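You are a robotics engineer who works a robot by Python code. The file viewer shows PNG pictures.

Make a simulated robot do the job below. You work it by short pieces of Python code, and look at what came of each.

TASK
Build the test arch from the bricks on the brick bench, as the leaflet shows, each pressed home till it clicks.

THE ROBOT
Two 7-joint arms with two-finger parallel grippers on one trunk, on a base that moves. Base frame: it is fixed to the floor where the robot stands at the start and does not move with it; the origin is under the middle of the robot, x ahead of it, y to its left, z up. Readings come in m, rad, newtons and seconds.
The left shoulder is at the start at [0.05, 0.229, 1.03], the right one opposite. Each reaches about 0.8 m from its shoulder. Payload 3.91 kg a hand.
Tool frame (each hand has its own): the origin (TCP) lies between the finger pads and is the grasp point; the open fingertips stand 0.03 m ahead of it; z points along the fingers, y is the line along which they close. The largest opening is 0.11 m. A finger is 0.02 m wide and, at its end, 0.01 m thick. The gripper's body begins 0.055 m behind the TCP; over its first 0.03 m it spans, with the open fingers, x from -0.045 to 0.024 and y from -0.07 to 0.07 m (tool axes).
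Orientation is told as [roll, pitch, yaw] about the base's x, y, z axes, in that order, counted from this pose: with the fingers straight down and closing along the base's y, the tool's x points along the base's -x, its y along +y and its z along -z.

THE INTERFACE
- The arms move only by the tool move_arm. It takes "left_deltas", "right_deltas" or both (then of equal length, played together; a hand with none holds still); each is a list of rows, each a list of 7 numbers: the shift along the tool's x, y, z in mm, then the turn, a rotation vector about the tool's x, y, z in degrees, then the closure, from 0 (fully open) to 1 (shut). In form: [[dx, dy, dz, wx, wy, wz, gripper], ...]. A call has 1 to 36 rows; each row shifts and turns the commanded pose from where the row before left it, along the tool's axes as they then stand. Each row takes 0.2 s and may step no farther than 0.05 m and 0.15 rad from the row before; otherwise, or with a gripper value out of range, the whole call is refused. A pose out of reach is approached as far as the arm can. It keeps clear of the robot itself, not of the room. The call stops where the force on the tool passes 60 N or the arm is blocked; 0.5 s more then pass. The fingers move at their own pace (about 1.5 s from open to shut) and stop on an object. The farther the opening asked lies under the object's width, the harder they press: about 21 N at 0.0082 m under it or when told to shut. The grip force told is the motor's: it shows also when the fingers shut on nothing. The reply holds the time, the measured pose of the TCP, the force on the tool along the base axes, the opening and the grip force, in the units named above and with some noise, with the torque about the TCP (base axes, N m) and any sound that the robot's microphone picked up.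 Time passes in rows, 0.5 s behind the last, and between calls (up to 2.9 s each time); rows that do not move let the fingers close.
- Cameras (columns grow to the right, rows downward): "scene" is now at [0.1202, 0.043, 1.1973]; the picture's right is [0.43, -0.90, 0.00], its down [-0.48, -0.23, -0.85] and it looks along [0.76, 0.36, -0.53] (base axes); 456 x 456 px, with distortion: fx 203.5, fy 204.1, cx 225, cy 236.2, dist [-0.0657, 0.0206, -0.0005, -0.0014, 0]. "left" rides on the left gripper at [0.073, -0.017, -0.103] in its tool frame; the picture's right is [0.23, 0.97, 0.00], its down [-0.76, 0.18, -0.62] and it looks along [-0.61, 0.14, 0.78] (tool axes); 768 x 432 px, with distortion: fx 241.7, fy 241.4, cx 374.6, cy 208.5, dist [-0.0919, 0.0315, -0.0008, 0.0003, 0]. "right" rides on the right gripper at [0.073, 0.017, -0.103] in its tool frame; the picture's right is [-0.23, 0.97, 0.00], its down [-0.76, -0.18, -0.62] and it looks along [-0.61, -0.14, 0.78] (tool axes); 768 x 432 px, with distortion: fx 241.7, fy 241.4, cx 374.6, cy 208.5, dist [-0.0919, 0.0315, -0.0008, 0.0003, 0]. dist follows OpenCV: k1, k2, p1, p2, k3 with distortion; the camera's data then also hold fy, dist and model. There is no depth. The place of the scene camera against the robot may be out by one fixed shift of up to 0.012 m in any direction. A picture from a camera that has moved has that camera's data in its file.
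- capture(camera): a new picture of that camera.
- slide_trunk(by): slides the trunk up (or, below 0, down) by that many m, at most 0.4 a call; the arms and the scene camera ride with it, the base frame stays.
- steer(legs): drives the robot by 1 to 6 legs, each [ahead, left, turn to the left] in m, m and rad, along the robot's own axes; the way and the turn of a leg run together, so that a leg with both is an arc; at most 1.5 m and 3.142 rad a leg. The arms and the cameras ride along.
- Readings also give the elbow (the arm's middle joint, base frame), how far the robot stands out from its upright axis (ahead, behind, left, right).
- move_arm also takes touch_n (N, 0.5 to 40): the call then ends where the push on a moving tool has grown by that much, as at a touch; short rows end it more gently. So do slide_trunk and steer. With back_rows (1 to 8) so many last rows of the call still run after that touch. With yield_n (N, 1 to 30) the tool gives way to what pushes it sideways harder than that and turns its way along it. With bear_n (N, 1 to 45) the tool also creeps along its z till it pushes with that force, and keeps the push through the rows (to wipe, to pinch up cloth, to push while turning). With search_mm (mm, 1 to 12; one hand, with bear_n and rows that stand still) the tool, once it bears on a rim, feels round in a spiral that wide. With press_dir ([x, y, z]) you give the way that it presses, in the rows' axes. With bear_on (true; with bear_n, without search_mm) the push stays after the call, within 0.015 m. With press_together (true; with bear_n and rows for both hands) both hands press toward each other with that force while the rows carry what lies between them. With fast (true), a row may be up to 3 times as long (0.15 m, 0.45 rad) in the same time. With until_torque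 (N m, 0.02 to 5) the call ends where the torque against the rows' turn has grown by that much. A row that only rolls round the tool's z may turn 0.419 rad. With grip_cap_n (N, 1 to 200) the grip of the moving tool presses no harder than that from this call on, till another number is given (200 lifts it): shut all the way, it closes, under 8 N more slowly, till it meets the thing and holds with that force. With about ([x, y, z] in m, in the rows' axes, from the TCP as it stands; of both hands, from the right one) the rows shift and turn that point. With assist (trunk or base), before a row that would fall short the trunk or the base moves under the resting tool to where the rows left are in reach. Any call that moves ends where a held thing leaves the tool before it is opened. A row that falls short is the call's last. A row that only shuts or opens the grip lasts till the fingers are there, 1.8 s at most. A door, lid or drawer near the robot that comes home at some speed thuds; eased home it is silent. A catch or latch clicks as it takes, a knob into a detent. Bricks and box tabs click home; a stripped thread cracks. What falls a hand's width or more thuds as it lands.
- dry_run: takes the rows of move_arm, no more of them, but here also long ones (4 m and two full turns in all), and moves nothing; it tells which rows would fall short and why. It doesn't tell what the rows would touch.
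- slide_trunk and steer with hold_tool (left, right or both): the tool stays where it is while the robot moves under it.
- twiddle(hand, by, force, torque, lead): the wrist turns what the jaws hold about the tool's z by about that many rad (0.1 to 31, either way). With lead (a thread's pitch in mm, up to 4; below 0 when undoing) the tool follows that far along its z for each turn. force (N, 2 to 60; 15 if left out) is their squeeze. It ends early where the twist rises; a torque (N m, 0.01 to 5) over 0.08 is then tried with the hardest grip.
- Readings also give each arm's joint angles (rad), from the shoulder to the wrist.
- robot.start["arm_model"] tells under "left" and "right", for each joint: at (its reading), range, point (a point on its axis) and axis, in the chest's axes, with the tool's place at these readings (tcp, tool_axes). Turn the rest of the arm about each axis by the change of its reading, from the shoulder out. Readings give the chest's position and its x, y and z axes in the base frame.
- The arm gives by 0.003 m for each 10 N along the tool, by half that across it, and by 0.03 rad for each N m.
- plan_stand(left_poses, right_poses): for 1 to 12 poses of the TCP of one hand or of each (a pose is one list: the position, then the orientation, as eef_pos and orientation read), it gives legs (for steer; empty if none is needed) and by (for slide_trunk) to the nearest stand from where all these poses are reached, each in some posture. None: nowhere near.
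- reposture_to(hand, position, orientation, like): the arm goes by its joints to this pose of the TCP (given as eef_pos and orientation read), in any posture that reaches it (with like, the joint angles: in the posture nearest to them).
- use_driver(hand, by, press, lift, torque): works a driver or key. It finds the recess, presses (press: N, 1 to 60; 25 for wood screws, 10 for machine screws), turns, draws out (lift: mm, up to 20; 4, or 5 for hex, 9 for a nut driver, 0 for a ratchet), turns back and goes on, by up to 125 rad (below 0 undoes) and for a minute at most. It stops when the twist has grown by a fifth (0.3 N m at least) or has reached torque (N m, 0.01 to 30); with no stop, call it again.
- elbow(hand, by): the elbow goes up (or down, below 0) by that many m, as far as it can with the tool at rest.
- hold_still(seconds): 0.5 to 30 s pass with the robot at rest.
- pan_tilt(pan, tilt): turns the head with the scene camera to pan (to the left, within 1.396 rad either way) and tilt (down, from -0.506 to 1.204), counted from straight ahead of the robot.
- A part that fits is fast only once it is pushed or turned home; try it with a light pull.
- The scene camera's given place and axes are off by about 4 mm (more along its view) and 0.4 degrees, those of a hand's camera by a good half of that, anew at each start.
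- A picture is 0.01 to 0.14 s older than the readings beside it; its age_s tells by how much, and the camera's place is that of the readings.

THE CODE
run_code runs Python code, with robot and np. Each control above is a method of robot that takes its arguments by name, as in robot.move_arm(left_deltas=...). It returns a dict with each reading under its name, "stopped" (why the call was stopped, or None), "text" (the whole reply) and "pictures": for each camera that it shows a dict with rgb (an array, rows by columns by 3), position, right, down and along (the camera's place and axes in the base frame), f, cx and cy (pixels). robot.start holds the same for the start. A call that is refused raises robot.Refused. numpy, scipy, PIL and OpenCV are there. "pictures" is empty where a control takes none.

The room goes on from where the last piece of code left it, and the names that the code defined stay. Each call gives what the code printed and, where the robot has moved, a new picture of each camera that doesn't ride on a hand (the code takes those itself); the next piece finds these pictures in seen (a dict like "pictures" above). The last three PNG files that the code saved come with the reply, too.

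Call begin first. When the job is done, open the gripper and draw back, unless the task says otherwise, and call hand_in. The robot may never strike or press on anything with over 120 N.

Request:
begin()

```text
The code runs in /workdir/runs/start0.
clock: 0.0
left_eef_pos: [0.3169, 0.2698, 1.1351]
left_orientation: [-0.001, 0.0, 0.002]
left_contact_force: [-0.1, -0.2, -0.4]
left_torque: [-0.01, 0.0, -0.03]
left_gripper_width: 0.11
left_gripper_force: 0.0
left_joint angles: [-0.147, 2.288, 0.787, 1.845, -0.705, 1.806, -2.405]
left_elbow: [0.0947, 0.4525, 1.239]
right_eef_pos: [0.417, -0.0286, 1.0665]
right_orientation: [0.0, -0.001, 0.001]
right_contact_force: [-0.8, 0.9, 0.2]
right_torque: [-0.01, -0.01, -0.03]
right_gripper_width: 0.1101
right_gripper_force: 0.1
right_joint angles: [1.862, 0.253, -1.21, 1.497, -1.295, 2.011, -1.784]
right_elbow: [0.3396, -0.2894, 1.1228]
trunk travel left (down, up): [-0.25, 0.253]
robot x, y, heading: [0.0024, 0.0003, -0.005]
stands out: [0.46, 0.295, 0.528, 0.356]
chest position: [-0.0001, 0.0, 1.0289]
chest axes: [[1.0, 0.0, 0.0], [0.0, 1.0, 0.0], [0.0, 0.0, 1.0]]
head pan, tilt: [0.442, 0.564]
at 0 s; pictures: scene
```

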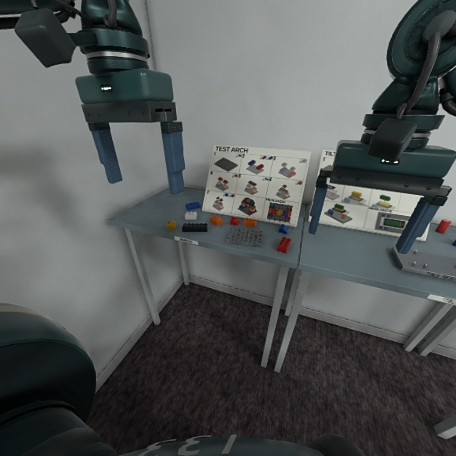

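```python
from PIL import Image
import cv2, json
print(robot.start.keys())
for k,v in robot.start.items():
    if k not in('pictures',): print(k, v)
def save(p,name,s=1,crop=None):
    im=Image.fromarray(p['rgb'])
    if crop: im=im.crop(crop)
    if s!=1: im=im.resize((int(im.width*s),int(im.height*s)),Image.LANCZOS)
    im.save(name)
P={}
for c in ['scene','left','right']:
    r=robot.capture(camera=c)
    P[c]=r['pictures'][c]
    print({k:v for k,v in P[c].items() if k!='rgb'})
save(P['scene'],'s.png',2.5)
save(P['left'],'l.png',1.5)
save(P['right'],'r.png',1.5)
```

```text
dict_keys(['stopped', 'text', 'clock', 'left_eef_pos', 'left_orientation', 'left_contact_force', 'left_torque', 'left_gripper_width', 'left_gripper_force', 'left_joint angles', 'left_elbow', 'right_eef_pos', 'right_orientation', 'right_contact_force', 'right_torque', 'right_gripper_width', 'right_gripper_force', 'right_joint angles', 'right_elbow', 'trunk travel left (down, up)', 'robot x, y, heading', 'stands out', 'chest position', 'chest axes', 'head pan, tilt', 'pictures', 'arm_model'])
stopped None
text clock: 0.0
left_eef_pos: [0.3169, 0.2698, 1.1351]
left_orientation: [-0.001, 0.0, 0.002]
left_contact_force: [-0.1, -0.2, -0.4]
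left_torque: [-0.01, 0.0, -0.03]
left_gripper_width: 0.11
left_gripper_force: 0.0
left_joint angles: [-0.147, 2.288, 0.787, 1.845, -0.705, 1.806, -2.405]
left_elbow: [0.0947, 0.4525, 1.239]
right_eef_pos: [0.417, -0.0286, 1.0665]
right_orientation: [0.0, -0.001, 0.001]
right_contact_force: [-0.8, 0.9, 0.2]
right_torque: [-0.01, -0.01, -0.03]
right_gripper_width: 0.1101
right_gripper_force: 0.1
right_joint angles: [1.862, 0.253, -1.21, 1.497, -1.295, 2.011, -1.784]
right_elbow: [0.3396, -0.2894, 1.1228]
trunk travel left (down, up): [-0.25, 0.253]
robot x, y, heading: [0.0024, 0.0003, -0.005]
stands out: [0.46, 0.295, 0.528, 0.356]
chest position: [-0.0001, 0.0, 1.0289]
chest axes: [[1.0, 0.0, 0.0], [0.0, 1.0, 0.0], [0.0, 0.0, 1.0]]
head pan, tilt: [0.442, 0.564]
clock 0.0
left_eef_pos [0.3169, 0.2698, 1.1351]
left_orientation [-0.001, 0.0, 0.002]
left_contact_force [-0.1, -0.2, -0.4]
left_torque [-0.01, 0.0, -0.03]
left_gripper_width 0.11
left_gripper_force 0.0
left_joint angles [-0.147, 2.288, 0.787, 1.845, -0.705, 1.806, -2.405]
left_elbow [0.0947, 0.4525, 1.239]
right_eef_pos [0.417, -0.0286, 1.0665]
right_orientation [0.0, -0.001, 0.001]
right_contact_force [-0.8, 0.9, 0.2]
right_torque [-0.01, -0.01, -0.03]
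right_gripper_width 0.1101
right_gripper_force 0.1
right_joint angles [1.862, 0.253, -1.21, 1.497, -1.295, 2.011, -1.784]
right_elbow [0.3396, -0.2894, 1.1228]
trunk travel left (down, up) [-0.25, 0.253]
robot x, y, heading [0.0024, 0.0003, -0.005]
stands out [0.46, 0.295, 0.528, 0.356]
chest position [-0.0001, 0.0, 1.0289]
chest axes [[1.0, 0.0, 0.0], [0.0, 1.0, 0.0], [0.0, 0.0, 1.0]]
head pan, tilt [0.442, 0.564]
arm_model {'left': {'at': [-0.14643, 2.28778, 0.78802, 1.84411, -0.70459, 1.80676, -2.40471], 'range': [[-1.15192, 2.96706], [-0.40143, 2.56563], [-2.56563, 2.56563], [0.03491, 2.51327], [-2.86234, 2.86234], [-2.00713, 2.00713], [-3.00197, 3.00197]], 'point': [[0.05, 0.1646, 0.0], [0.05, 0.229, 0.0], [0.0589, 0.2991, 0.0605], [0.0952, 0.4534, 0.21], [0.1705, 0.4028, 0.2473], [0.3176, 0.2698, 0.2952], [0.3176, 0.2697, 0.2402]], 'axis': [[0.0, -1.0, 0.0], [0.9893, 0.0, -0.146], [-0.0959, -0.7538, -0.65], [0.6238, 0.4634, -0.6294], [-0.721, 0.652, -0.2345], [0.6707, 0.7417, 0.0003], [-0.0007, 0.0003, 1.0]], 'slides': [False, False, False, False, False, False, False], 'tcp': [0.3177, 0.2697, 0.1052], 'tool_axes': [[-1.0, -0.0017, -0.0007], [-0.0017, 1.0, -0.0003], [0.0007, -0.0003, -1.0]]}, 'right': {'at': [1.86227, 0.25255, -1.20934, 1.49662, -1.29434, 2.00992, -1.78303], 'range': [[-1.15192, 2.96706], [-0.40143, 2.56563], [-2.56563, 2.56563], [0.03491, 2.51327], [-2.86234, 2.86234], [-2.00713, 2.00713], [-3.00197, 3.00197]], 'point': [[0.05, -0.1646, 0.0], [0.05, -0.229, 0.0], [0.1363, -0.2522, 0.0259], [0.34, -0.2883, 0.0944], [0.3766, -0.2097, 0.1402], [0.4154, -0.0292, 0.2269], [0.4155, -0.0292, 0.1719]], 'axis': [[0.0, -1.0, 0.0], [0.2874, 0.0, -0.9578], [0.9274, -0.2498, 0.2783], [-0.3534, -0.3424, 0.8705], [0.1906, 0.8847, 0.4254], [-0.9775, 0.2107, -0.0004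], [0.0004, 0.0001, -1.0]], 'slides': [False, False, False, False, False, False, False], 'tcp': [0.4155, -0.0292, 0.0369], 'tool_axes': [[-1.0, 0.0001, -0.0004], [0.0001, 1.0, 0.0001], [0.0004, 0.0001, -1.0]]}}
{'position': array([0.1202, 0.043 , 1.1973]), 'right': array([ 0.4281, -0.9037,  0.    ]), 'down': array([-0.4827, -0.2286, -0.8454]), 'along': array([ 0.764 ,  0.3619, -0.5341]), 'f': 203.5, 'cx': 225.0, 'cy': 236.2, 'fy': 204.1, 'dist': array([-0.0657,  0.0206, -0.0005, -0.0014,  0.    ]), 'model': 'radial', 'age_s': 0.037}
{'position': array([0.2451, 0.2518, 1.2385]), 'right': array([-0.228 ,  0.9737, -0.0018]), 'down': array([0.7619, 0.1796, 0.6223]), 'along': array([ 0.6062,  0.1405, -0.7828]), 'f': 241.7, 'cx': 374.6, 'cy': 208.5, 'fy': 241.4, 'dist': array([-0.0919,  0.0315, -0.0008,  0.0003,  0.    ]), 'model': 'radial', 'age_s': 0.031}
{'position': array([ 0.3427, -0.0137,  1.1704]), 'right': array([ 2.271e-01,  9.739e-01, -1.000e-04]), 'down': array([ 0.7616, -0.1775,  0.6232]), 'along': array([ 0.6069, -0.1416, -0.7821]), 'f': 241.7, 'cx': 374.6, 'cy': 208.5, 'fy': 241.4, 'dist': array([-0.0919,  0.0315, -0.0008,  0.0003,  0.    ]), 'model': 'radial', 'age_s': 0.043}
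at 0 s; pictures: s.png, l.png, r.png
```

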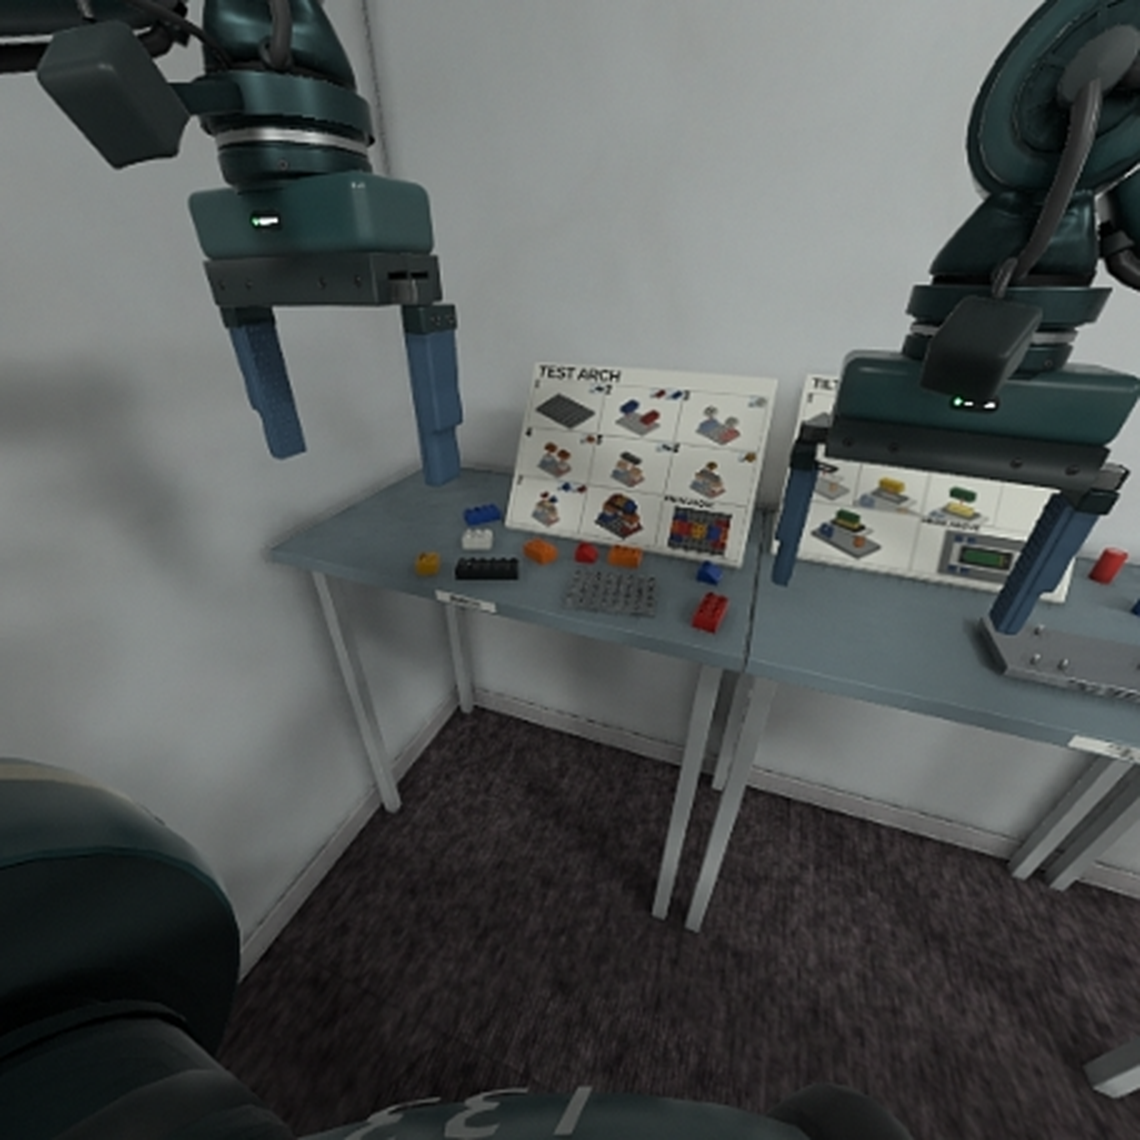

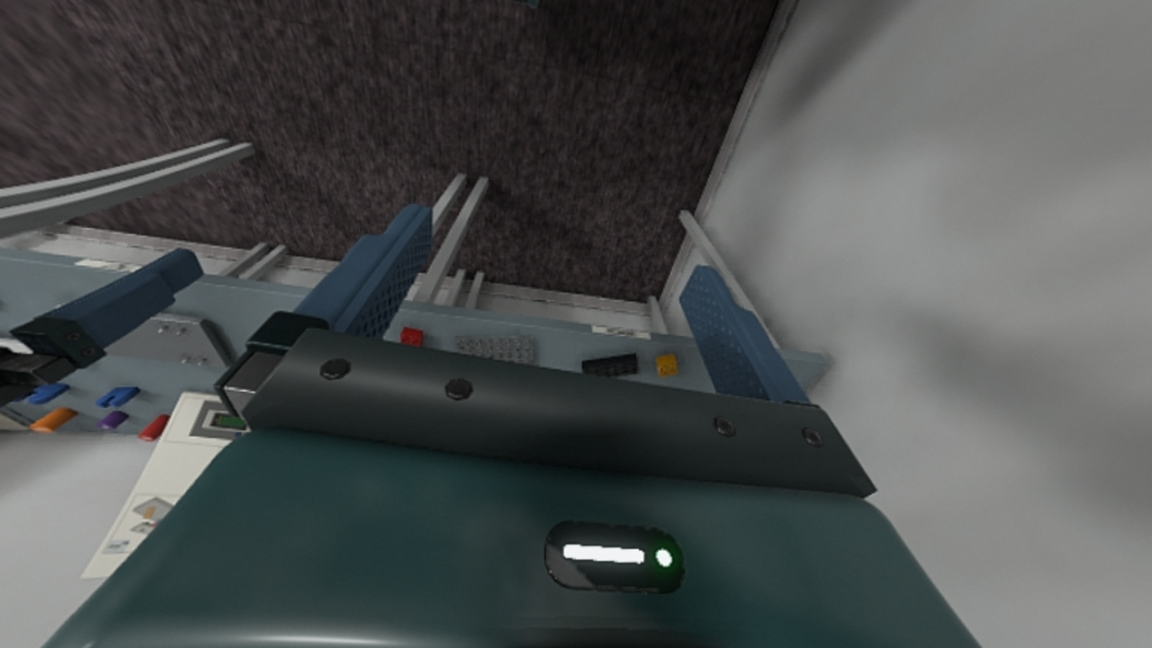

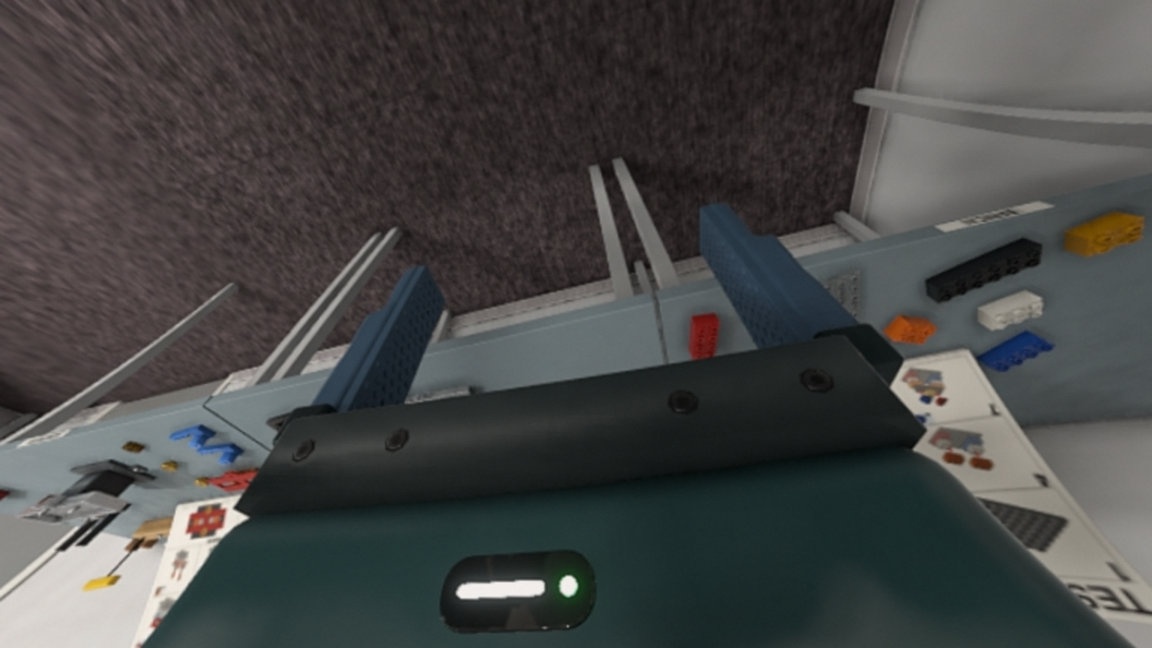

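```python
from scipy.spatial.transform import Rotation as Rot
np.set_printoptions(precision=4,suppress=True)
def Kmat(p): return np.array([[p['f'],0,p['cx']],[0,p['fy'],p['cy']],[0,0,1.]])
def Rc(p):
    M=np.stack([p['right'],p['down'],p['along']],1)
    U,S,V=np.linalg.svd(M); return U@V
def ray(p,uv):
    n=cv2.undistortPointsIter(np.array([[uv]],float),Kmat(p),np.array(p['dist']),None,None,(3,100,1e-9))[0,0]
    d=Rc(p)@np.array([n[0],n[1],1.]); return d/np.linalg.norm(d)
def proj(p,X):
    X=np.atleast_2d(np.array(X,float))
    c=(X-p['position'])@Rc(p)
    x=c[:,0]/c[:,2];y=c[:,1]/c[:,2]
    k1,k2,p1,p2,k3=p['dist'];r2=x*x+y*y
    g=1+k1*r2+k2*r2*r2+k3*r2**3
    xd=x*g+2*p1*x*y+p2*(r2+2*x*x); yd=y*g+p1*(r2+2*y*y)+2*p2*x*y
    return np.stack([p['f']*xd+p['cx'],p['fy']*yd+p['cy']],1)
def onz(p,uv,z):
    d=ray(p,uv); t=(z-p['position'][2])/d[2]; return p['position']+t*d
def tri(obs):
    A=np.zeros((3,3));b=np.zeros(3)
    for p,uv in obs:
        d=ray(p,uv);M=np.eye(3)-np.outer(d,d);A+=M;b+=M@p['position']
    X=np.linalg.solve(A,b)
    return X,[np.round(proj(p,X)[0]-uv,1) for p,uv in obs]
S,L,Rr=P['scene'],P['left'],P['right']
a=lambda x,y,s:np.array([x,y])/s
print('red',tri([(S,a(711,610,2.5)),(Rr,a(704,335,1.5))]))
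print('black',tri([(S,a(487,568,2.5)),(Rr,a(985,270,1.5)),(L,a(610,366,1.5))]))
print('yellow',tri([(S,a(427,563,2.5)),(Rr,a(1105,234,1.5)),(L,a(667,365,1.5))]))
for n,uv in dict(tl=(272,550),tr=(745,665),plate=(612,592),lf1=(506,527),lf2=(741,566),blue=(481,515),bl=(430,468)).items():
    print(n,onz(S,np.array(uv)/2.5,0.75))
for n,uv in dict(leg1=(392,808),leg2=(660,917),c=(470,705),w=(240,980),w2=(1010,860)).items():
    print(n,onz(S,np.array(uv)/2.5,0.0))
```

```text
red (array([0.6925, 0.0984, 0.8233]), [array([0.6, 0.6]), array([1.3, 0.5])])
black (array([0.6648, 0.4296, 0.8208]), [array([-1. ,  0.1]), array([-1.3, -0.3]), array([-1. ,  0.9])])
yellow (array([0.6453, 0.5261, 0.816 ]), [array([-0.9,  0.2]), array([-1.3, -0.2]), array([-1. ,  0.8])])
tl [0.6522 0.9126 0.75  ]
tr [0.6959 0.0432 0.75  ]
plate [0.7906 0.2708 0.75  ]
lf1 [0.9304 0.5551 0.75  ]
lf2 [0.9718 0.0909 0.75  ]
blue [0.9595 0.635  0.75  ]
bl [1.1626 0.9302 0.75  ]
leg1 [0.6632 0.8012 0.    ]
leg2 [0.703  0.0789 0.    ]
c [1.0732 0.8283 0.    ]
w [0.213  0.8121 0.    ]
w2 [ 1.1831 -0.678   0.    ]
at 0 s; pictures: none, as the robot has not moved
```

```python
R0=np.diag([-1.,1,-1])
def RofO(o): return Rot.from_euler('xyz',o).as_matrix()@R0
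def OofR(R): return Rot.from_matrix(R@R0).as_euler('xyz')
ST=dict(robot.start)
def upd(r):
    global ST
    for k,v in r.items():
        if k not in('pictures',): ST[k]=v
    return r
def pose(h): return np.array(ST[h+'_eef_pos'],float),RofO(ST[h+'_orientation'])
def brief(r,hs=('left','right')):
    s='t=%.1f stopped=%s '%(r['clock'],r['stopped'])
    for h in hs:
        if h+'_eef_pos' in r:
            s+='\n %s p=%s o=%s F=%s T=%s w=%s gf=%s el=%s'%(h,r[h+'_eef_pos'],r[h+'_orientation'],r[h+'_contact_force'],r[h+'_torque'],r[h+'_gripper_width'],r[h+'_gripper_force'],r[h+'_elbow'])
    known=('clock','left_','right_','trunk travel','robot x','stands out','chest','head pan')
    ex=[l for l in r['text'].split('\n') if not l.startswith(known)]
    if ex: s+='\n EXTRA: '+' | '.join(ex)
    print(s)
r=upd(robot.steer(legs=[[0.18,0.10,0.0]]))
print(r['text'])
r=upd(robot.pan_tilt(pan=0.35,tilt=0.6))
S=robot.capture(camera='scene')['pictures']['scene']
save(S,'s.png',2.5)
```

```text
clock: 1.9
left_eef_pos: [0.4965, 0.3699, 1.1353]
left_orientation: [-0.001, 0.0, 0.002]
left_contact_force: [-0.8, -0.4, 0.1]
left_torque: [-0.01, -0.01, -0.04]
left_gripper_width: 0.11
left_gripper_force: 0.2
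left_joint angles: [-0.147, 2.288, 0.789, 1.845, -0.705, 1.806, -2.405]
left_elbow: [0.2713, 0.5557, 1.2372]
right_eef_pos: [0.5935, 0.0718, 1.068]
right_orientation: [0.0, -0.001, 0.001]
right_contact_force: [-0.4, -0.5, 0.1]
right_torque: [0.02, 0.01, 0.03]
right_gripper_width: 0.1101
right_gripper_force: 0.1
right_joint angles: [1.862, 0.253, -1.21, 1.497, -1.295, 2.011, -1.784]
right_elbow: [0.5159, -0.1858, 1.1273]
trunk travel left (down, up): [-0.25, 0.253]
robot x, y, heading: [0.1804, 0.095, -0.005]
stands out: [0.461, 0.295, 0.528, 0.355]
chest position: [0.1785, 0.1005, 1.0306]
chest axes: [[1.0, 0.0001, -0.0001], [-0.0001, 1.0, -0.0001], [0.0001, 0.0001, 1.0]]
head pan, tilt: [0.442, 0.564]
at 3 s; pictures: scene, s.png
```

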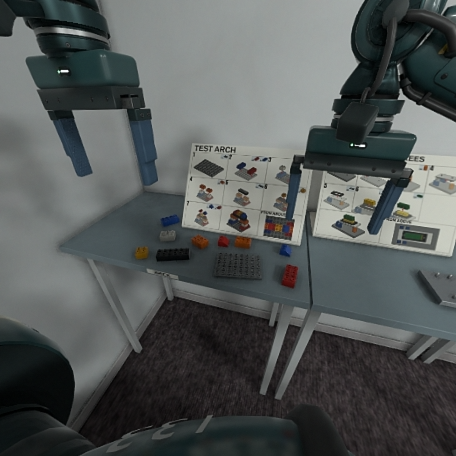

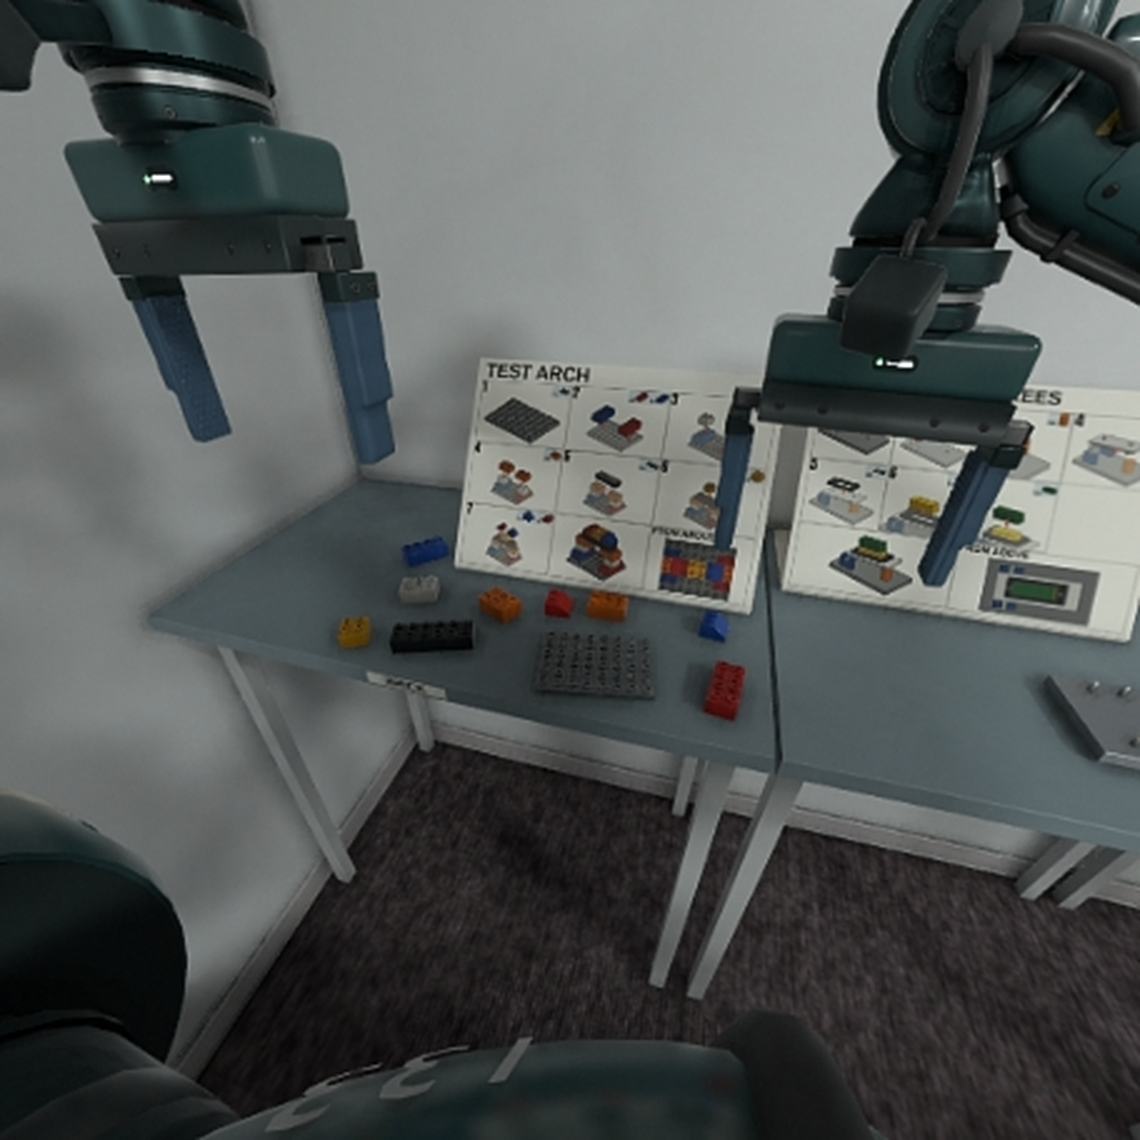

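```python
S0=P['scene']
for n,u0,u1 in [('lfTL',(536,363),(480,358)),('lfBL',(506,527),(455,568)),('lfBR',(741,567),(751,614)),('tblL',(272,551),(150,620)),('tblR',(745,668),(777,765)),('yel',(427,563),(354,631)),('blue',(481,515),(425,550)),('red',(711,610),(725,688))]:
    print(n,tri([(S0,np.array(u0)/2.5),(S,np.array(u1)/2.5)]))
for n,uv in dict(TL=(150,620),TR=(777,765),BL=(360,480),lfBL=(455,568),lfBR=(751,614),p1=(535,692),p2=(655,698),p3=(650,640),p4=(543,636)).items():
    print(n,onz(S,np.array(uv)/2.5,0.81))
```

```text
lfTL (array([1.0207, 0.5258, 1.0545]), [array([-0.4, -0.1]), array([0.5, 0.1])])
lfBL (array([0.8398, 0.4983, 0.8   ]), [array([-0.1, -0. ]), array([0.1, 0. ])])
lfBR (array([0.8672, 0.0845, 0.8034]), [array([ 0.1, -0. ]), array([-0.1,  0. ])])
tblL (array([0.5956, 0.8203, 0.7951]), [array([0.1, 0.1]), array([-0.2, -0.1])])
tblR (array([0.6662, 0.0415, 0.7692]), [array([ 0.3, -0.1]), array([-0.4,  0.2])])
yel (array([0.6648, 0.5391, 0.8036]), [array([0.1, 0. ]), array([-0.1, -0. ])])
blue (array([0.8849, 0.5816, 0.7897]), [array([0.1, 0. ]), array([-0.2, -0. ])])
red (array([0.7166, 0.1034, 0.8089]), [array([-0.2,  0.1]), array([ 0.2, -0.1])])
TL [0.5844 0.7935 0.81  ]
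TR [0.6319 0.0496 0.81  ]
BL [1.0494 0.8336 0.81  ]
lfBL [0.8261 0.4894 0.81  ]
lfBR [0.858  0.0852 0.81  ]
p1 [0.6422 0.2894 0.81  ]
p2 [0.6761 0.1707 0.81  ]
p3 [0.7649 0.195  0.81  ]
p4 [0.729  0.3153 0.81  ]
at 3 s; pictures: none, as the robot has not moved
```

```python
GR={'left':0.0,'right':0.0}
def rows_to(p0,Ra,p1,Rb,g,step=0.025,astep=0.10,nmin=1):
    rv=Rot.from_matrix(Ra.T@Rb).as_rotvec()
    n=max(nmin,int(np.ceil(np.linalg.norm(p1-p0)/step)),int(np.ceil(np.linalg.norm(rv)/astep)))
    rows=[];Rk=Ra.copy()
    for i in range(n):
        d=Rk.T@(p1-p0)/n*1000
        rows.append([float(x) for x in d]+[float(x) for x in np.degrees(rv/n)]+[float(g)])
        Rk=Rk@Rot.from_rotvec(rv/n).as_matrix()
    return rows
def goto(h,p,o=None,g=None,step=0.025,astep=0.10,dry=False,settle=0,quiet=False,**kw):
    p0,Ra=pose(h)
    Rb=Ra if o is None else (o if np.shape(o)==(3,3) else RofO(o))
    if g is None: g=GR[h]
    rows=rows_to(p0,Ra,np.array(p,float),Rb,g,step,astep)
    if dry:
        r=robot.dry_run(**{h+'_deltas':rows}); print(r['text']); return r
    GR[h]=g
    rows+= [[0,0,0,0,0,0,float(g)]]*settle
    while rows:
        r=upd(robot.move_arm(**{h+'_deltas':rows[:36]},**kw)); rows=rows[36:]
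        if r['stopped']: break
    if not quiet: brief(r,(h,))
    return r
def cap(c):
    r=robot.capture(camera=c); return r['pictures'][c]
goto('right',[0.52,-0.15,1.10],[0,0,0],dry=True)
goto('left',[0.80,0.29,1.05],[0,-0.6,0],dry=True)
```

```text
every row is in reach
every row is in reach
at 3 s; pictures: scene
```

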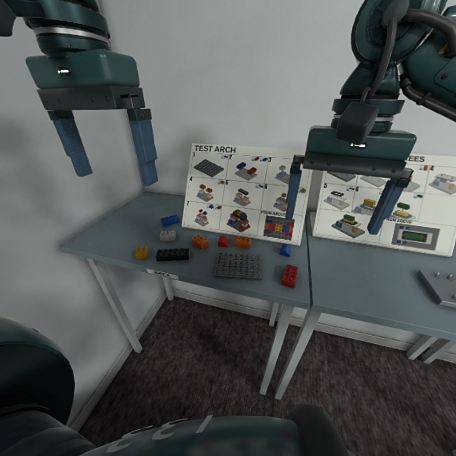

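```python
goto('right',[0.52,-0.15,1.10],[0,0,0])
goto('left',[0.80,0.29,1.05],[0,-0.6,0])
L1=cap('left')
def saveflip(p,name,s=2,crop=None):
    im=Image.fromarray(p['rgb'])
    if crop: im=im.crop(crop)
    im=im.resize((int(im.width*s),int(im.height*s)),Image.LANCZOS).rotate(180)
    im.save(name)
saveflip(L1,'l.png',2)
```

```text
t=5.4 stopped=None 
 right p=[0.5192, -0.1511, 1.0991] o=[0.002, -0.001, 0.003] F=[0.3, 0.1, -0.5] T=[0.0, -0.01, -0.03] w=0.1101 gf=0.0 el=[0.3591, -0.3728, 1.169]
 EXTRA: right joints allow a turn about the tool's z of: [5.411, -0.873]
t=8.7 stopped=None 
 left p=[0.7981, 0.2886, 1.0477] o=[0.003, -0.602, -0.003] F=[0.2, 0.5, 0.5] T=[-0.01, -0.01, 0.01] w=0.11 gf=0.0 el=[0.4659, 0.4851, 1.1553]
 EXTRA: left joints allow a turn about the tool's z of: [0.524, -5.236]
at 9 s; pictures: scene, l.png
```

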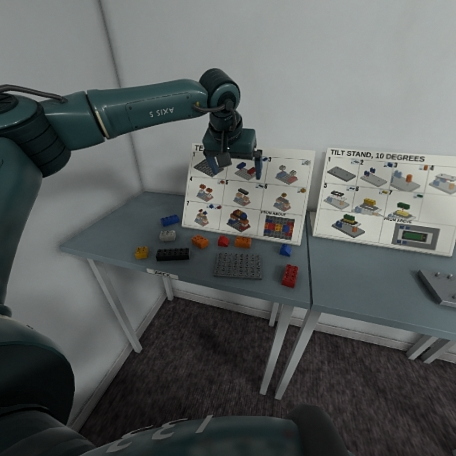

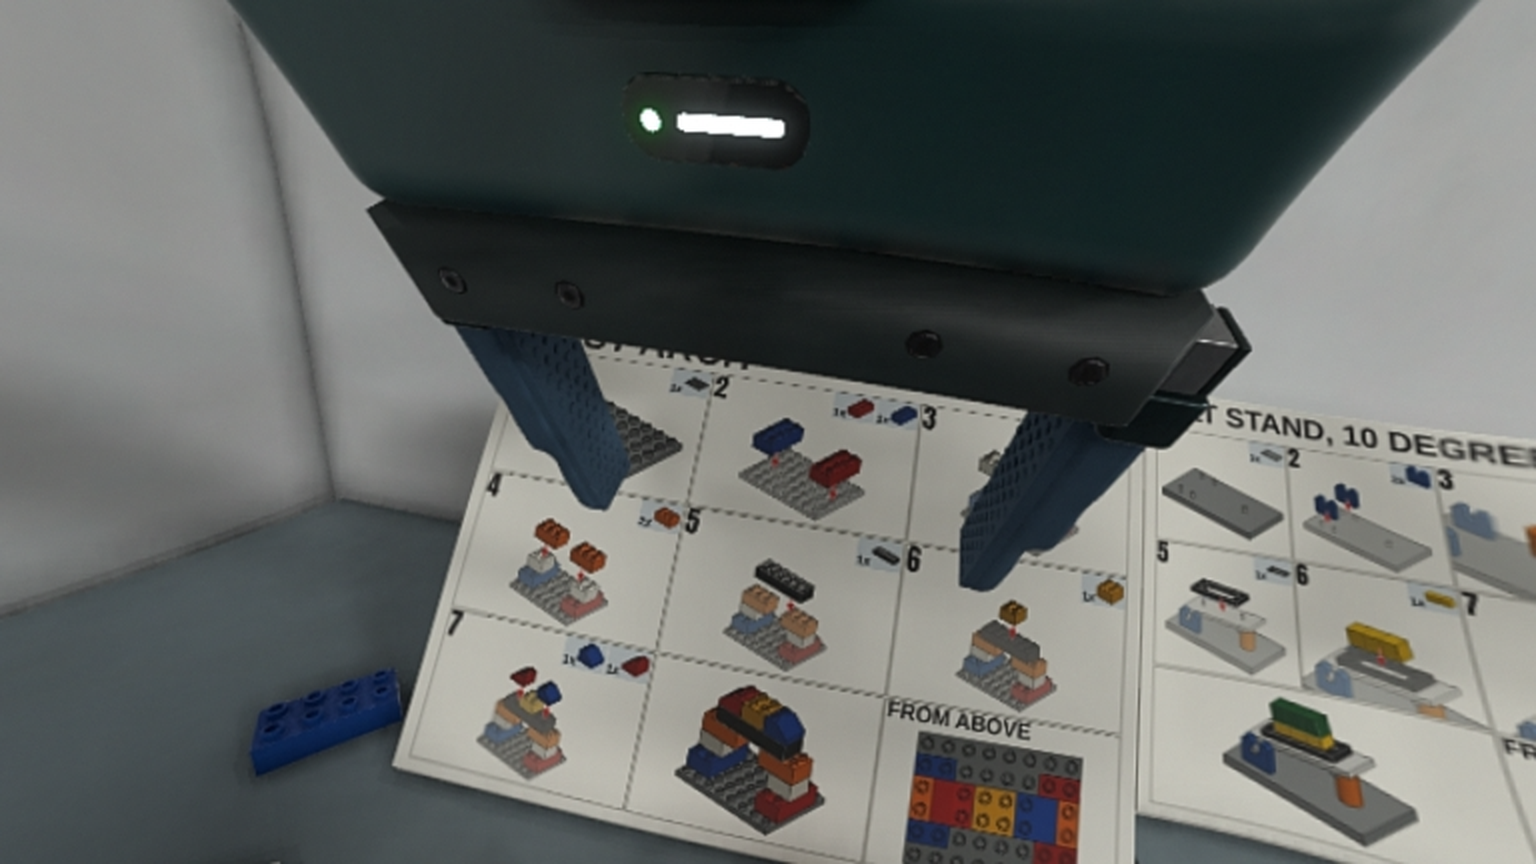

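```python
def unflip(X,Y,s=2): return np.array([767-((X+.5)/s-.5),431-((Y+.5)/s-.5)])
def un(X,Y,s): return np.array([(X+.5)/s-.5,(Y+.5)/s-.5])
goto('left',[0.80,0.20,1.02],[0,-0.6,0])
L2=cap('left')
saveflip(L2,'l.png',2)
```

```text
t=9.4 stopped=None 
 left p=[0.7955, 0.2794, 1.0468] o=[0.003, -0.602, -0.003] F=[-0.7, -0.3, 0.5] T=[0.01, -0.04, 0.01] w=0.11 gf=0.1 el=[0.4766, 0.4819, 1.14]
 EXTRA: left hand out of reach, approached as far as the arm can: row 1 (row 1: joint 1, 2 at its end (1 is at the shoulder); short by 0.013 m and 0.0 rad) | left joints allow a turn about the tool's z of: [0.698, -5.236]
at 9 s; pictures: scene, l.png
```

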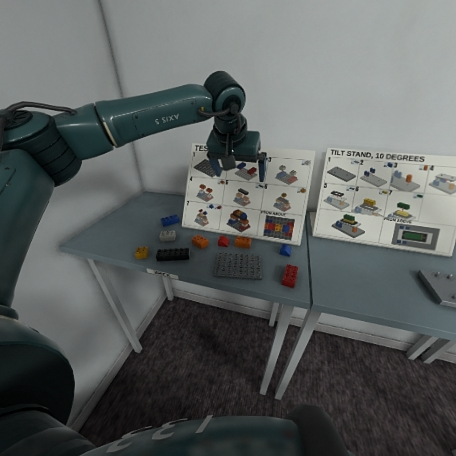

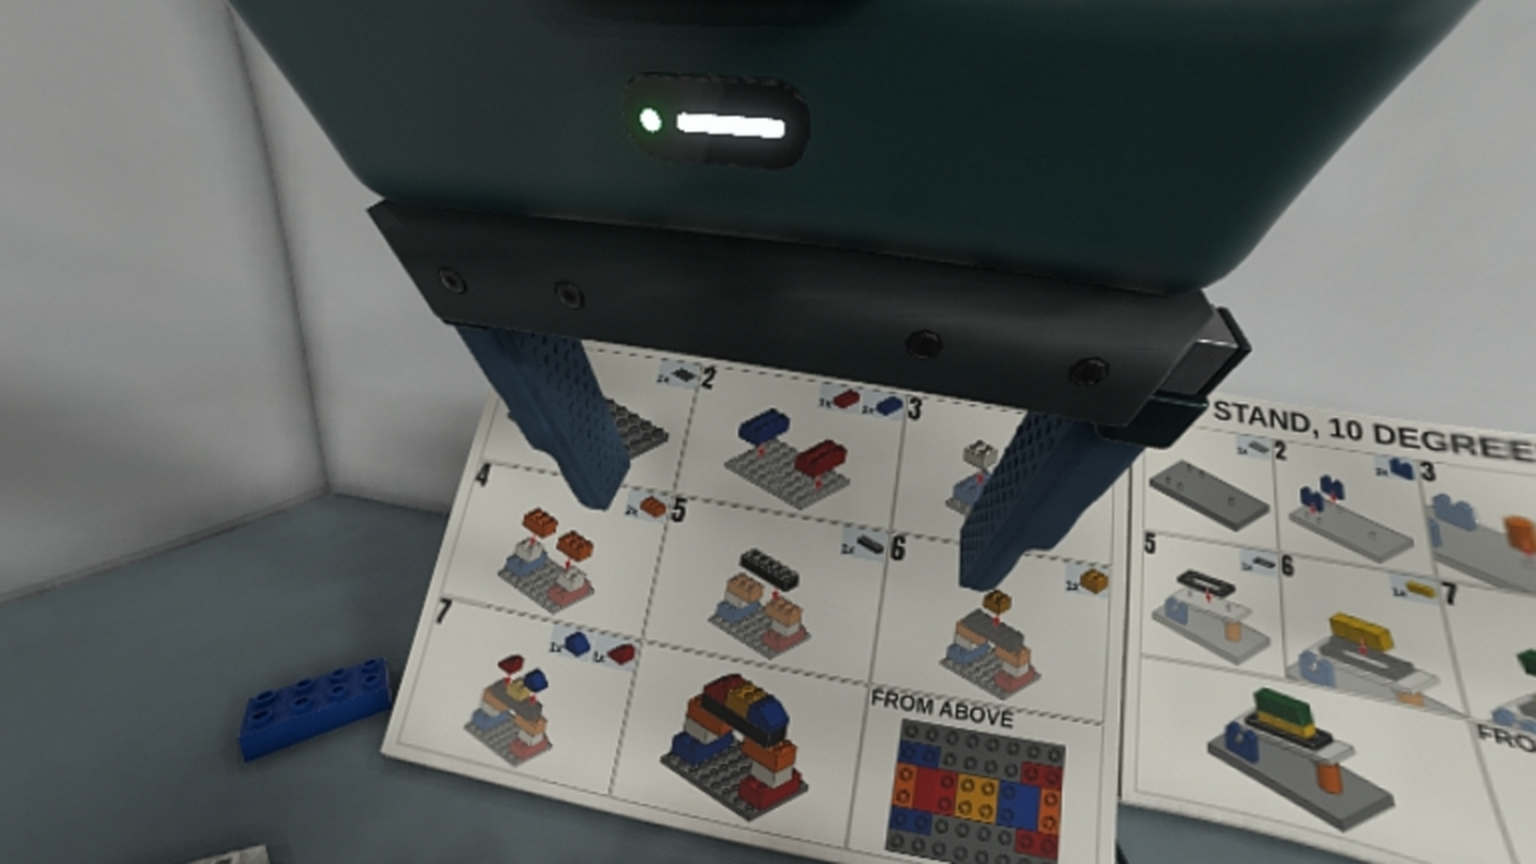

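```python
AM=robot.start['arm_model']
def fk(h,q,chest=None):
    m=AM[h]; T=np.eye(4); pts=[]
    for i in range(7):
        ax=np.array(m['axis'][i]);ax/=np.linalg.norm(ax);pt=np.array(m['point'][i])
        pts.append(T[:3,:3]@pt+T[:3,3])
        Ri=Rot.from_rotvec(ax*(q[i]-m['at'][i])).as_matrix()
        Ti=np.eye(4);Ti[:3,:3]=Ri;Ti[:3,3]=pt-Ri@pt
        T=T@Ti
    c=np.array(ST['chest position']) if chest is None else np.array(chest)
    A=np.array(m['tool_axes']).T
    U,S_,V=np.linalg.svd(A);A=U@V
    return T[:3,:3]@np.array(m['tcp'])+T[:3,3]+c, T[:3,:3]@A, np.array(pts)+c
for h in('left','right'):
    print(ST[h+'_joint angles'])
    p,R,pts=fk(h,ST[h+'_joint angles']);print(p,OofR(R),ST[h+'_eef_pos'],ST[h+'_orientation'],pts[3])
print(ST['chest position'])
from scipy.optimize import least_squares
def ik(h,p,o,q0,chest=None,w=0.003):
    Rb=o if np.shape(o)==(3,3) else RofO(o)
    rg=np.array(AM[h]['range']);mid=rg.mean(1);half=(rg[:,1]-rg[:,0])/2
    def f(q):
        pp,R,_=fk(h,q,chest)
        return np.r_[(pp-p)*3,Rot.from_matrix(R.T@Rb).as_rotvec(),w*((q-mid)/half)**3]
    s=least_squares(f,np.clip(q0,rg[:,0]+1e-3,rg[:,1]-1e-3),bounds=(rg[:,0],rg[:,1]))
    return s.x,np.linalg.norm(s.fun[:6]),np.min(np.minimum(s.x-rg[:,0],rg[:,1]-s.x))
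rng=np.random.default_rng(0)
def iks(h,p,o,n=15,chest=None):
    rg=np.array(AM[h]['range']);out=[]
    for i in range(n):
        q,e,m=ik(h,np.array(p),o,rng.uniform(rg[:,0],rg[:,1]),chest)
        if e<3e-3 and not any(np.abs(q-x[0]).max()<0.2 for x in out): out.append((q,m,fk(h,q,chest)[2][3]))
    for x in sorted(out,key=lambda x:-x[1]): print('  ',np.round(x[0],2),'margin %.2f'%x[1],'elbow',np.round(x[2],2))
    return out
for dz in (0,0.12,0.22):
    c=np.array(ST['chest position'])+[0,0,dz]
    print('dz',dz,'left plate');iks('left',[0.70,0.24,0.88],[0,0,0],chest=c)
    print('dz',dz,'right plate');iks('right',[0.70,0.24,0.88],[0,0,0],chest=c)
```

```text
[-1.141, 2.564, 1.459, 1.395, -1.681, 1.346, -2.307]
[0.7961 0.2792 1.0463] [ 0.0048 -0.6015 -0.0044] [0.7955, 0.2794, 1.0468] [0.003, -0.602, -0.003] [0.4761 0.4825 1.1414]
[2.41, 0.974, -1.71, 1.885, -0.93, 1.941, -2.14]
[ 0.5206 -0.1502  1.1005] [ 0.0002 -0.0005 -0.0003] [0.5197, -0.1509, 1.1008] [0.0, -0.001, 0.001] [ 0.3586 -0.3735  1.1707]
[0.1792, 0.1008, 1.0307]
dz 0 left plate
   [ 1.79  0.52 -1.77  1.46 -1.37  1.5  -2.22] margin 0.51 elbow [0.5  0.47 1.09]
   [ 1.76  0.52 -1.72  1.46  1.74 -1.53  0.92] margin 0.48 elbow [0.5  0.47 1.08]
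dz 0 right plate
   [ 1.65 -0.4  -1.56  0.53  1.62 -1.62  0.93] margin 0.00 elbow [0.51 0.01 1.05]
   [ 1.68 -0.4  -1.64  0.53 -1.42  1.6  -2.21] margin 0.00 elbow [0.51 0.01 1.06]
dz 0.12 left plate
   [ 1.51  0.51 -1.74  1.43 -1.6   1.37 -2.21] margin 0.64 elbow [0.51 0.46 1.13]
   [ 1.45  0.52 -1.65  1.43  1.49 -1.42  0.93] margin 0.59 elbow [0.51 0.47 1.12]
dz 0.12 right plate
dz 0.22 left plate
   [ 1.29  0.45 -1.72  1.29 -1.74  1.25 -2.26] margin 0.74 elbow [0.51 0.45 1.17]
   [ 1.19  0.45 -1.55  1.29  1.28 -1.34  0.86] margin 0.67 elbow [0.5  0.45 1.14]
dz 0.22 right plate
at 9 s; pictures: none, as the robot has not moved
```

```python
goto('left',[0.60,0.33,1.12],[0,-0.3,0])
r=upd(robot.slide_trunk(by=0.12));brief(r)
q0=np.array(ST['left_joint angles']);print(q0)
q1,e,m=ik('left',np.array([0.60,0.33,1.20]),[0,-0.5,0],np.array([1.5,0.5,-1.74,1.43,-1.6,1.37,-2.21]))
print(q1,e,m)
for t in np.linspace(0,1,11):
    p,R,pts=fk('left',q0+(q1-q0)*t);print(np.round(p,2),np.round(pts[3],2),np.round(pts[5],2))
```

```text
t=11.7 stopped=None 
 left p=[0.6019, 0.3295, 1.1189] o=[-0.005, -0.303, -0.001] F=[-0.6, 0.6, 0.3] T=[0.03, 0.0, 0.0] w=0.11 gf=0.0 el=[0.3706, 0.5518, 1.1927]
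 EXTRA: left joints allow a turn about the tool's z of: [0.698, -5.411]
t=13.7 stopped=None 
 left p=[0.6012, 0.3295, 1.237] o=[-0.005, -0.303, -0.001] F=[-0.3, 0.1, 0.6] T=[-0.04, -0.01, 0.0] w=0.11 gf=0.0 el=[0.3742, 0.5567, 1.3087]
 right p=[0.5204, -0.15, 1.218] o=[0.0, -0.001, 0.001] F=[-0.2, 0.1, -0.7] T=[0.01, 0.0, 0.01] w=0.1101 gf=0.0 el=[0.3565, -0.3761, 1.2899]
[-0.728  2.276  1.389  1.78  -1.18   1.726 -2.231]
[ 2.2486  0.9915 -1.5946  2.0362 -1.4277  1.6386 -2.0931] 5.5896308084729304e-06 0.3685213371964846
[0.6  0.33 1.24] [0.37 0.55 1.31] [0.54 0.33 1.42]
[0.59 0.41 1.26] [0.31 0.58 1.31] [0.52 0.4  1.43]
[0.56 0.48 1.26] [0.26 0.6  1.29] [0.49 0.46 1.43]
[0.54 0.52 1.24] [0.23 0.62 1.26] [0.46 0.52 1.41]
[0.54 0.54 1.21] [0.22 0.63 1.22] [0.46 0.55 1.38]
[0.55 0.53 1.18] [0.23 0.64 1.18] [0.46 0.56 1.35]
[0.57 0.5  1.17] [0.26 0.64 1.15] [0.48 0.54 1.33]
[0.59 0.45 1.16] [0.3  0.63 1.15] [0.51 0.5  1.33]
[0.6  0.4  1.17] [0.34 0.62 1.17] [0.52 0.45 1.34]
[0.6  0.35 1.19] [0.37 0.6  1.21] [0.52 0.39 1.35]
[0.6  0.33 1.2 ] [0.37 0.58 1.27] [0.51 0.33 1.37]
at 14 s; pictures: scene
```

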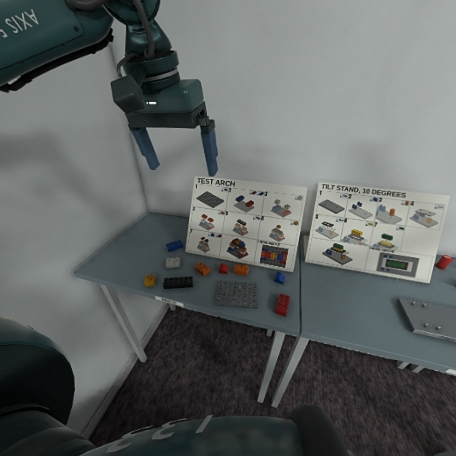

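```python
S2=cap('scene')
r=upd(robot.reposture_to(hand='left',position=[0.60,0.33,1.20],orientation=[0,-0.5,0],like=[float(x) for x in q1]));brief(r,('left',));print(ST['left_joint angles'])
goto('left',[0.80,0.20,1.02],[0,-0.6,0]);print(ST['left_joint angles'])
L2=cap('left')
saveflip(L2,'l.png',2)
```

```text
t=19.8 stopped=None 
 left p=[0.6003, 0.3306, 1.1998] o=[-0.003, -0.502, 0.003] F=[0.3, -0.4, -0.2] T=[0.0, -0.03, -0.01] w=0.11 gf=0.0 el=[0.37, 0.5769, 1.27]
[2.29, 0.993, -1.639, 2.035, -1.414, 1.618, -2.098]
t=22.6 stopped=None 
 left p=[0.7988, 0.1998, 1.0192] o=[0.002, -0.594, 0.002] F=[0.1, 0.6, -0.2] T=[0.02, 0.03, -0.01] w=0.11 gf=0.0 el=[0.5118, 0.4365, 1.2118]
 EXTRA: left joints allow a turn about the tool's z of: [1.047, -5.585]
[1.806, 0.417, -1.834, 1.45, -1.878, 1.143, -1.995]
at 23 s; pictures: scene, l.png
```

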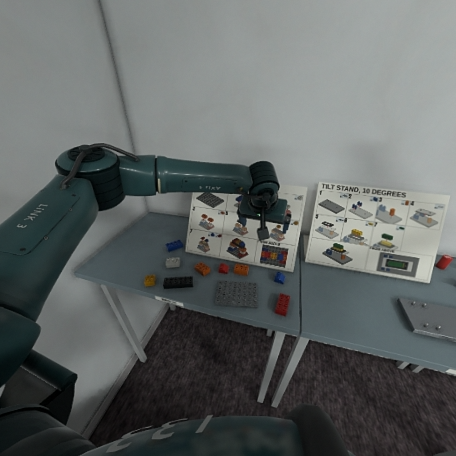

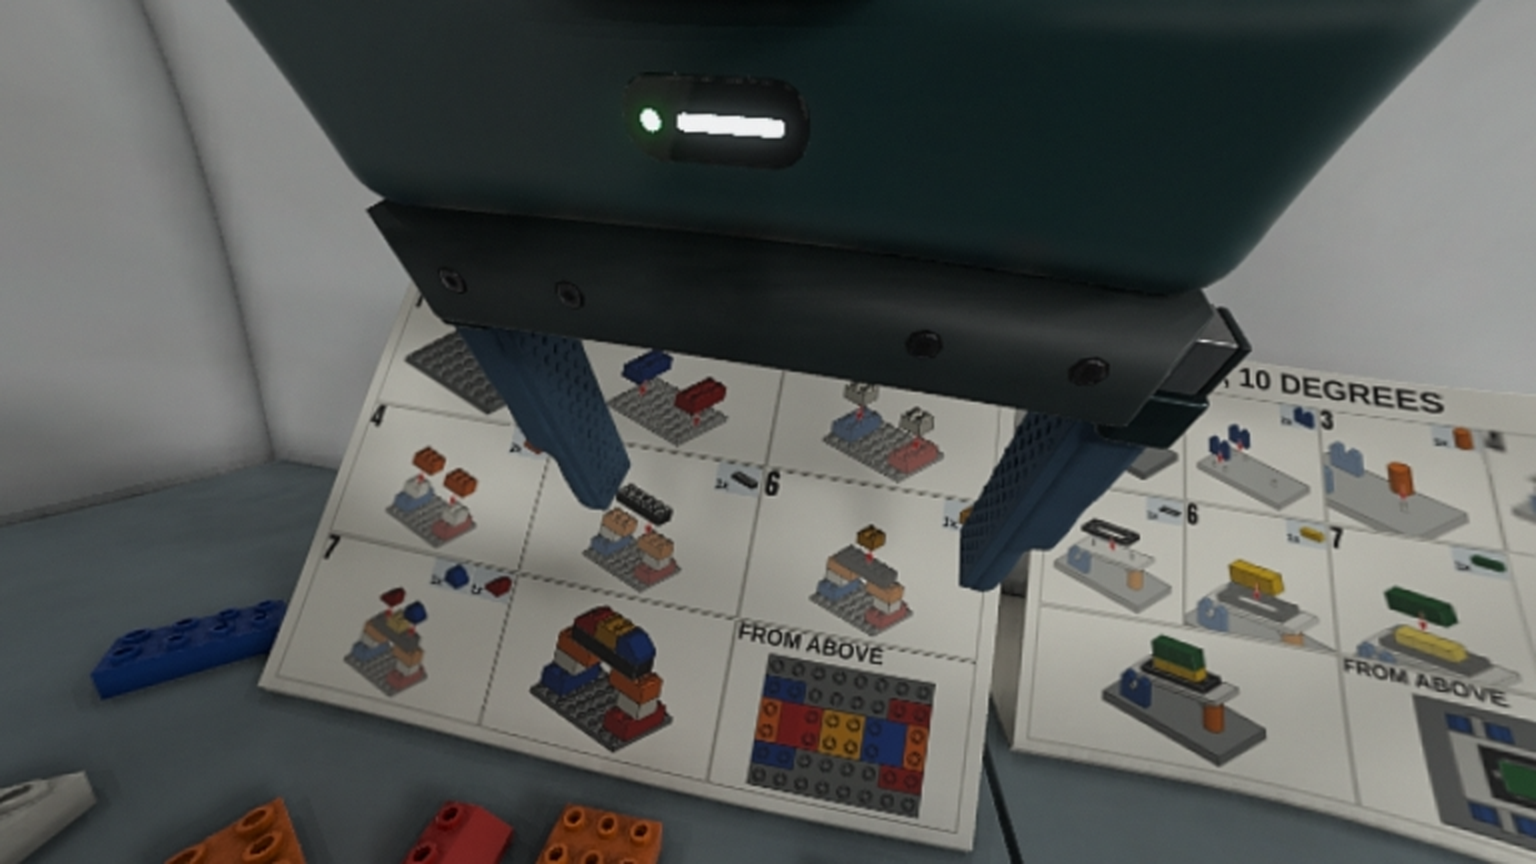

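```python
pts=[]
for n,u1,u2 in [('BL',(393,768),(259,686)),('c78',(626,808),(481,724)),('c89',(863,860),(709,779)),('m45',(657,653),(515,574)),('m56',(888,695),(737,617)),('t56',(908,543),(762,468)),('l7',(456,608),(328,534)),('l4',(494,471),(373,403))]:
    X,e=tri([(L1,unflip(*u1)),(L2,unflip(*u2))]);print(n,X,e);pts.append(X)
pts=np.array(pts);c0=pts.mean(0);U,S_,V=np.linalg.svd(pts-c0);nL=V[2]*np.sign(V[2][2]);print(c0,nL,(pts-c0)@nL)
def onplane(p,uv,c,n):
    d=ray(p,uv);return p['position']+d*((c-p['position'])@n)/(d@n)
print(onplane(L2,unflip(971,850),c0,nL),onplane(L2,unflip(259,686),c0,nL))
```

```text
BL [0.8345 0.5003 0.806 ] [array([-0.4,  0.5]), array([ 0.5, -0.5])]
c78 [0.8496 0.3602 0.8113] [array([-0. ,  0.1]), array([ 0. , -0.1])]
c89 [0.8605 0.2264 0.8085] [array([-0.1,  0.4]), array([ 0.1, -0.3])]
m45 [0.8878 0.3614 0.8892] [array([ 0.2, -0.3]), array([-0.2,  0.3])]
m56 [0.899  0.2291 0.889 ] [array([ 0., -0.]), array([-0.,  0.])]
t56 [0.937  0.2325 0.9648] [array([ 0.2, -0.4]), array([-0.2,  0.4])]
l7 [0.8779 0.4891 0.8898] [array([ 0.5, -0.7]), array([-0.6,  0.6])]
l4 [0.9178 0.4896 0.9655] [array([ 0.3, -0.5]), array([-0.4,  0.5])]
[0.883  0.3611 0.878 ] [-0.8904 -0.0743  0.449 ] [ 0.0006 -0.0002 -0.0012  0.0007  0.0005  0.0004  0.0003 -0.0012]
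[0.8669 0.0825 0.8   ] [0.8351 0.5005 0.806 ]
at 23 s; pictures: none, as the robot has not moved
```

```python
eu=np.cross([0,0,1],nL);eu/=np.linalg.norm(eu)
if eu[1]>0: eu=-eu
ev=np.cross(nL,eu); ev*=np.sign(ev[2])
O=onplane(L2,unflip(259,686),c0,nL)
print(eu,ev,[(np.round((x-O)@eu,3),np.round((x-O)@ev,3)) for x in pts])
def rectify(p,O,eu,ev,u0,u1,v0,v1,res):
    us=np.arange(u0,u1,res);vs=np.arange(v1,v0,-res)
    UU,VV=np.meshgrid(us,vs)
    X=O+UU[...,None]*eu+VV[...,None]*ev
    uv=proj(p,X.reshape(-1,3)).reshape(UU.shape+(2,)).astype(np.float32)
    return cv2.remap(p['rgb'],uv[...,0],uv[...,1],cv2.INTER_CUBIC)
CAMT={'left':np.array([0.073,-0.017,-0.103]),'right':np.array([0.073,0.017,-0.103])}
oL=[0,-0.9,0.083]
PAN={}
def panel(i,j):
    uc=0.075+0.133*j;vc=0.05+0.087*(2-i)
    camp=O+uc*eu+vc*ev+0.18*nL
    p=camp-RofO(oL)@CAMT['left']
    r=goto('left',p,oL,quiet=True)
    if r['stopped'] or 'reach' in r['text']: brief(r)
    im=cap('left');PAN[(i,j)]=im
    return rectify(im,O,eu,ev,uc-0.068,uc+0.068,vc-0.046,vc+0.046,0.00018)
goto('left',[0.80,0.20,1.0],oL)
A=[panel(2,2),panel(2,1),panel(2,0),panel(1,0)]
Image.fromarray(np.vstack([np.hstack(A[:2]),np.hstack(A[2:])])).save('a.png')
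B=[panel(1,1),panel(1,2),panel(0,2),panel(0,1)]
Image.fromarray(np.vstack([np.hstack(B[:2]),np.hstack(B[2:])])).save('b.png')
brief(ST)
```

```text
[ 0.0832 -0.9965  0.    ] [0.4475 0.0374 0.8935] [(np.float64(0.0), np.float64(-0.0)), (np.float64(0.141), np.float64(0.006)), (np.float64(0.275), np.float64(0.003)), (np.float64(0.143), np.float64(0.093)), (np.float64(0.276), np.float64(0.093)), (np.float64(0.276), np.float64(0.178)), (np.float64(0.015), np.float64(0.094)), (np.float64(0.018), np.float64(0.179))]
t=23.9 stopped=None 
 left p=[0.8005, 0.1994, 1.0019] o=[-0.007, -0.906, 0.088] F=[0.4, -0.5, 0.0] T=[0.01, 0.01, -0.01] w=0.11 gf=0.1 el=[0.5153, 0.4394, 1.2005]
 EXTRA: left joints allow a turn about the tool's z of: [1.745, -5.061]
t=35.9 stopped=None 
 left p=[0.9164, 0.3186, 1.0801] o=[0.005, -0.904, 0.078] F=[0.3, 0.7, -0.2] T=[0.0, 0.04, 0.01] w=0.11 gf=0.1 el=[0.5057, 0.453, 1.22]
 right p=[0.5193, -0.1501, 1.2195] o=[0.0, -0.001, 0.001] F=[1.0, -0.1, 0.4] T=[0.0, 0.0, 0.0] w=0.1101 gf=0.1 el=[0.3565, -0.3752, 1.2908]
 EXTRA: left joints allow a turn about the tool's z of: [0.873, -5.76]
at 36 s; pictures: scene, a.png, b.png
```

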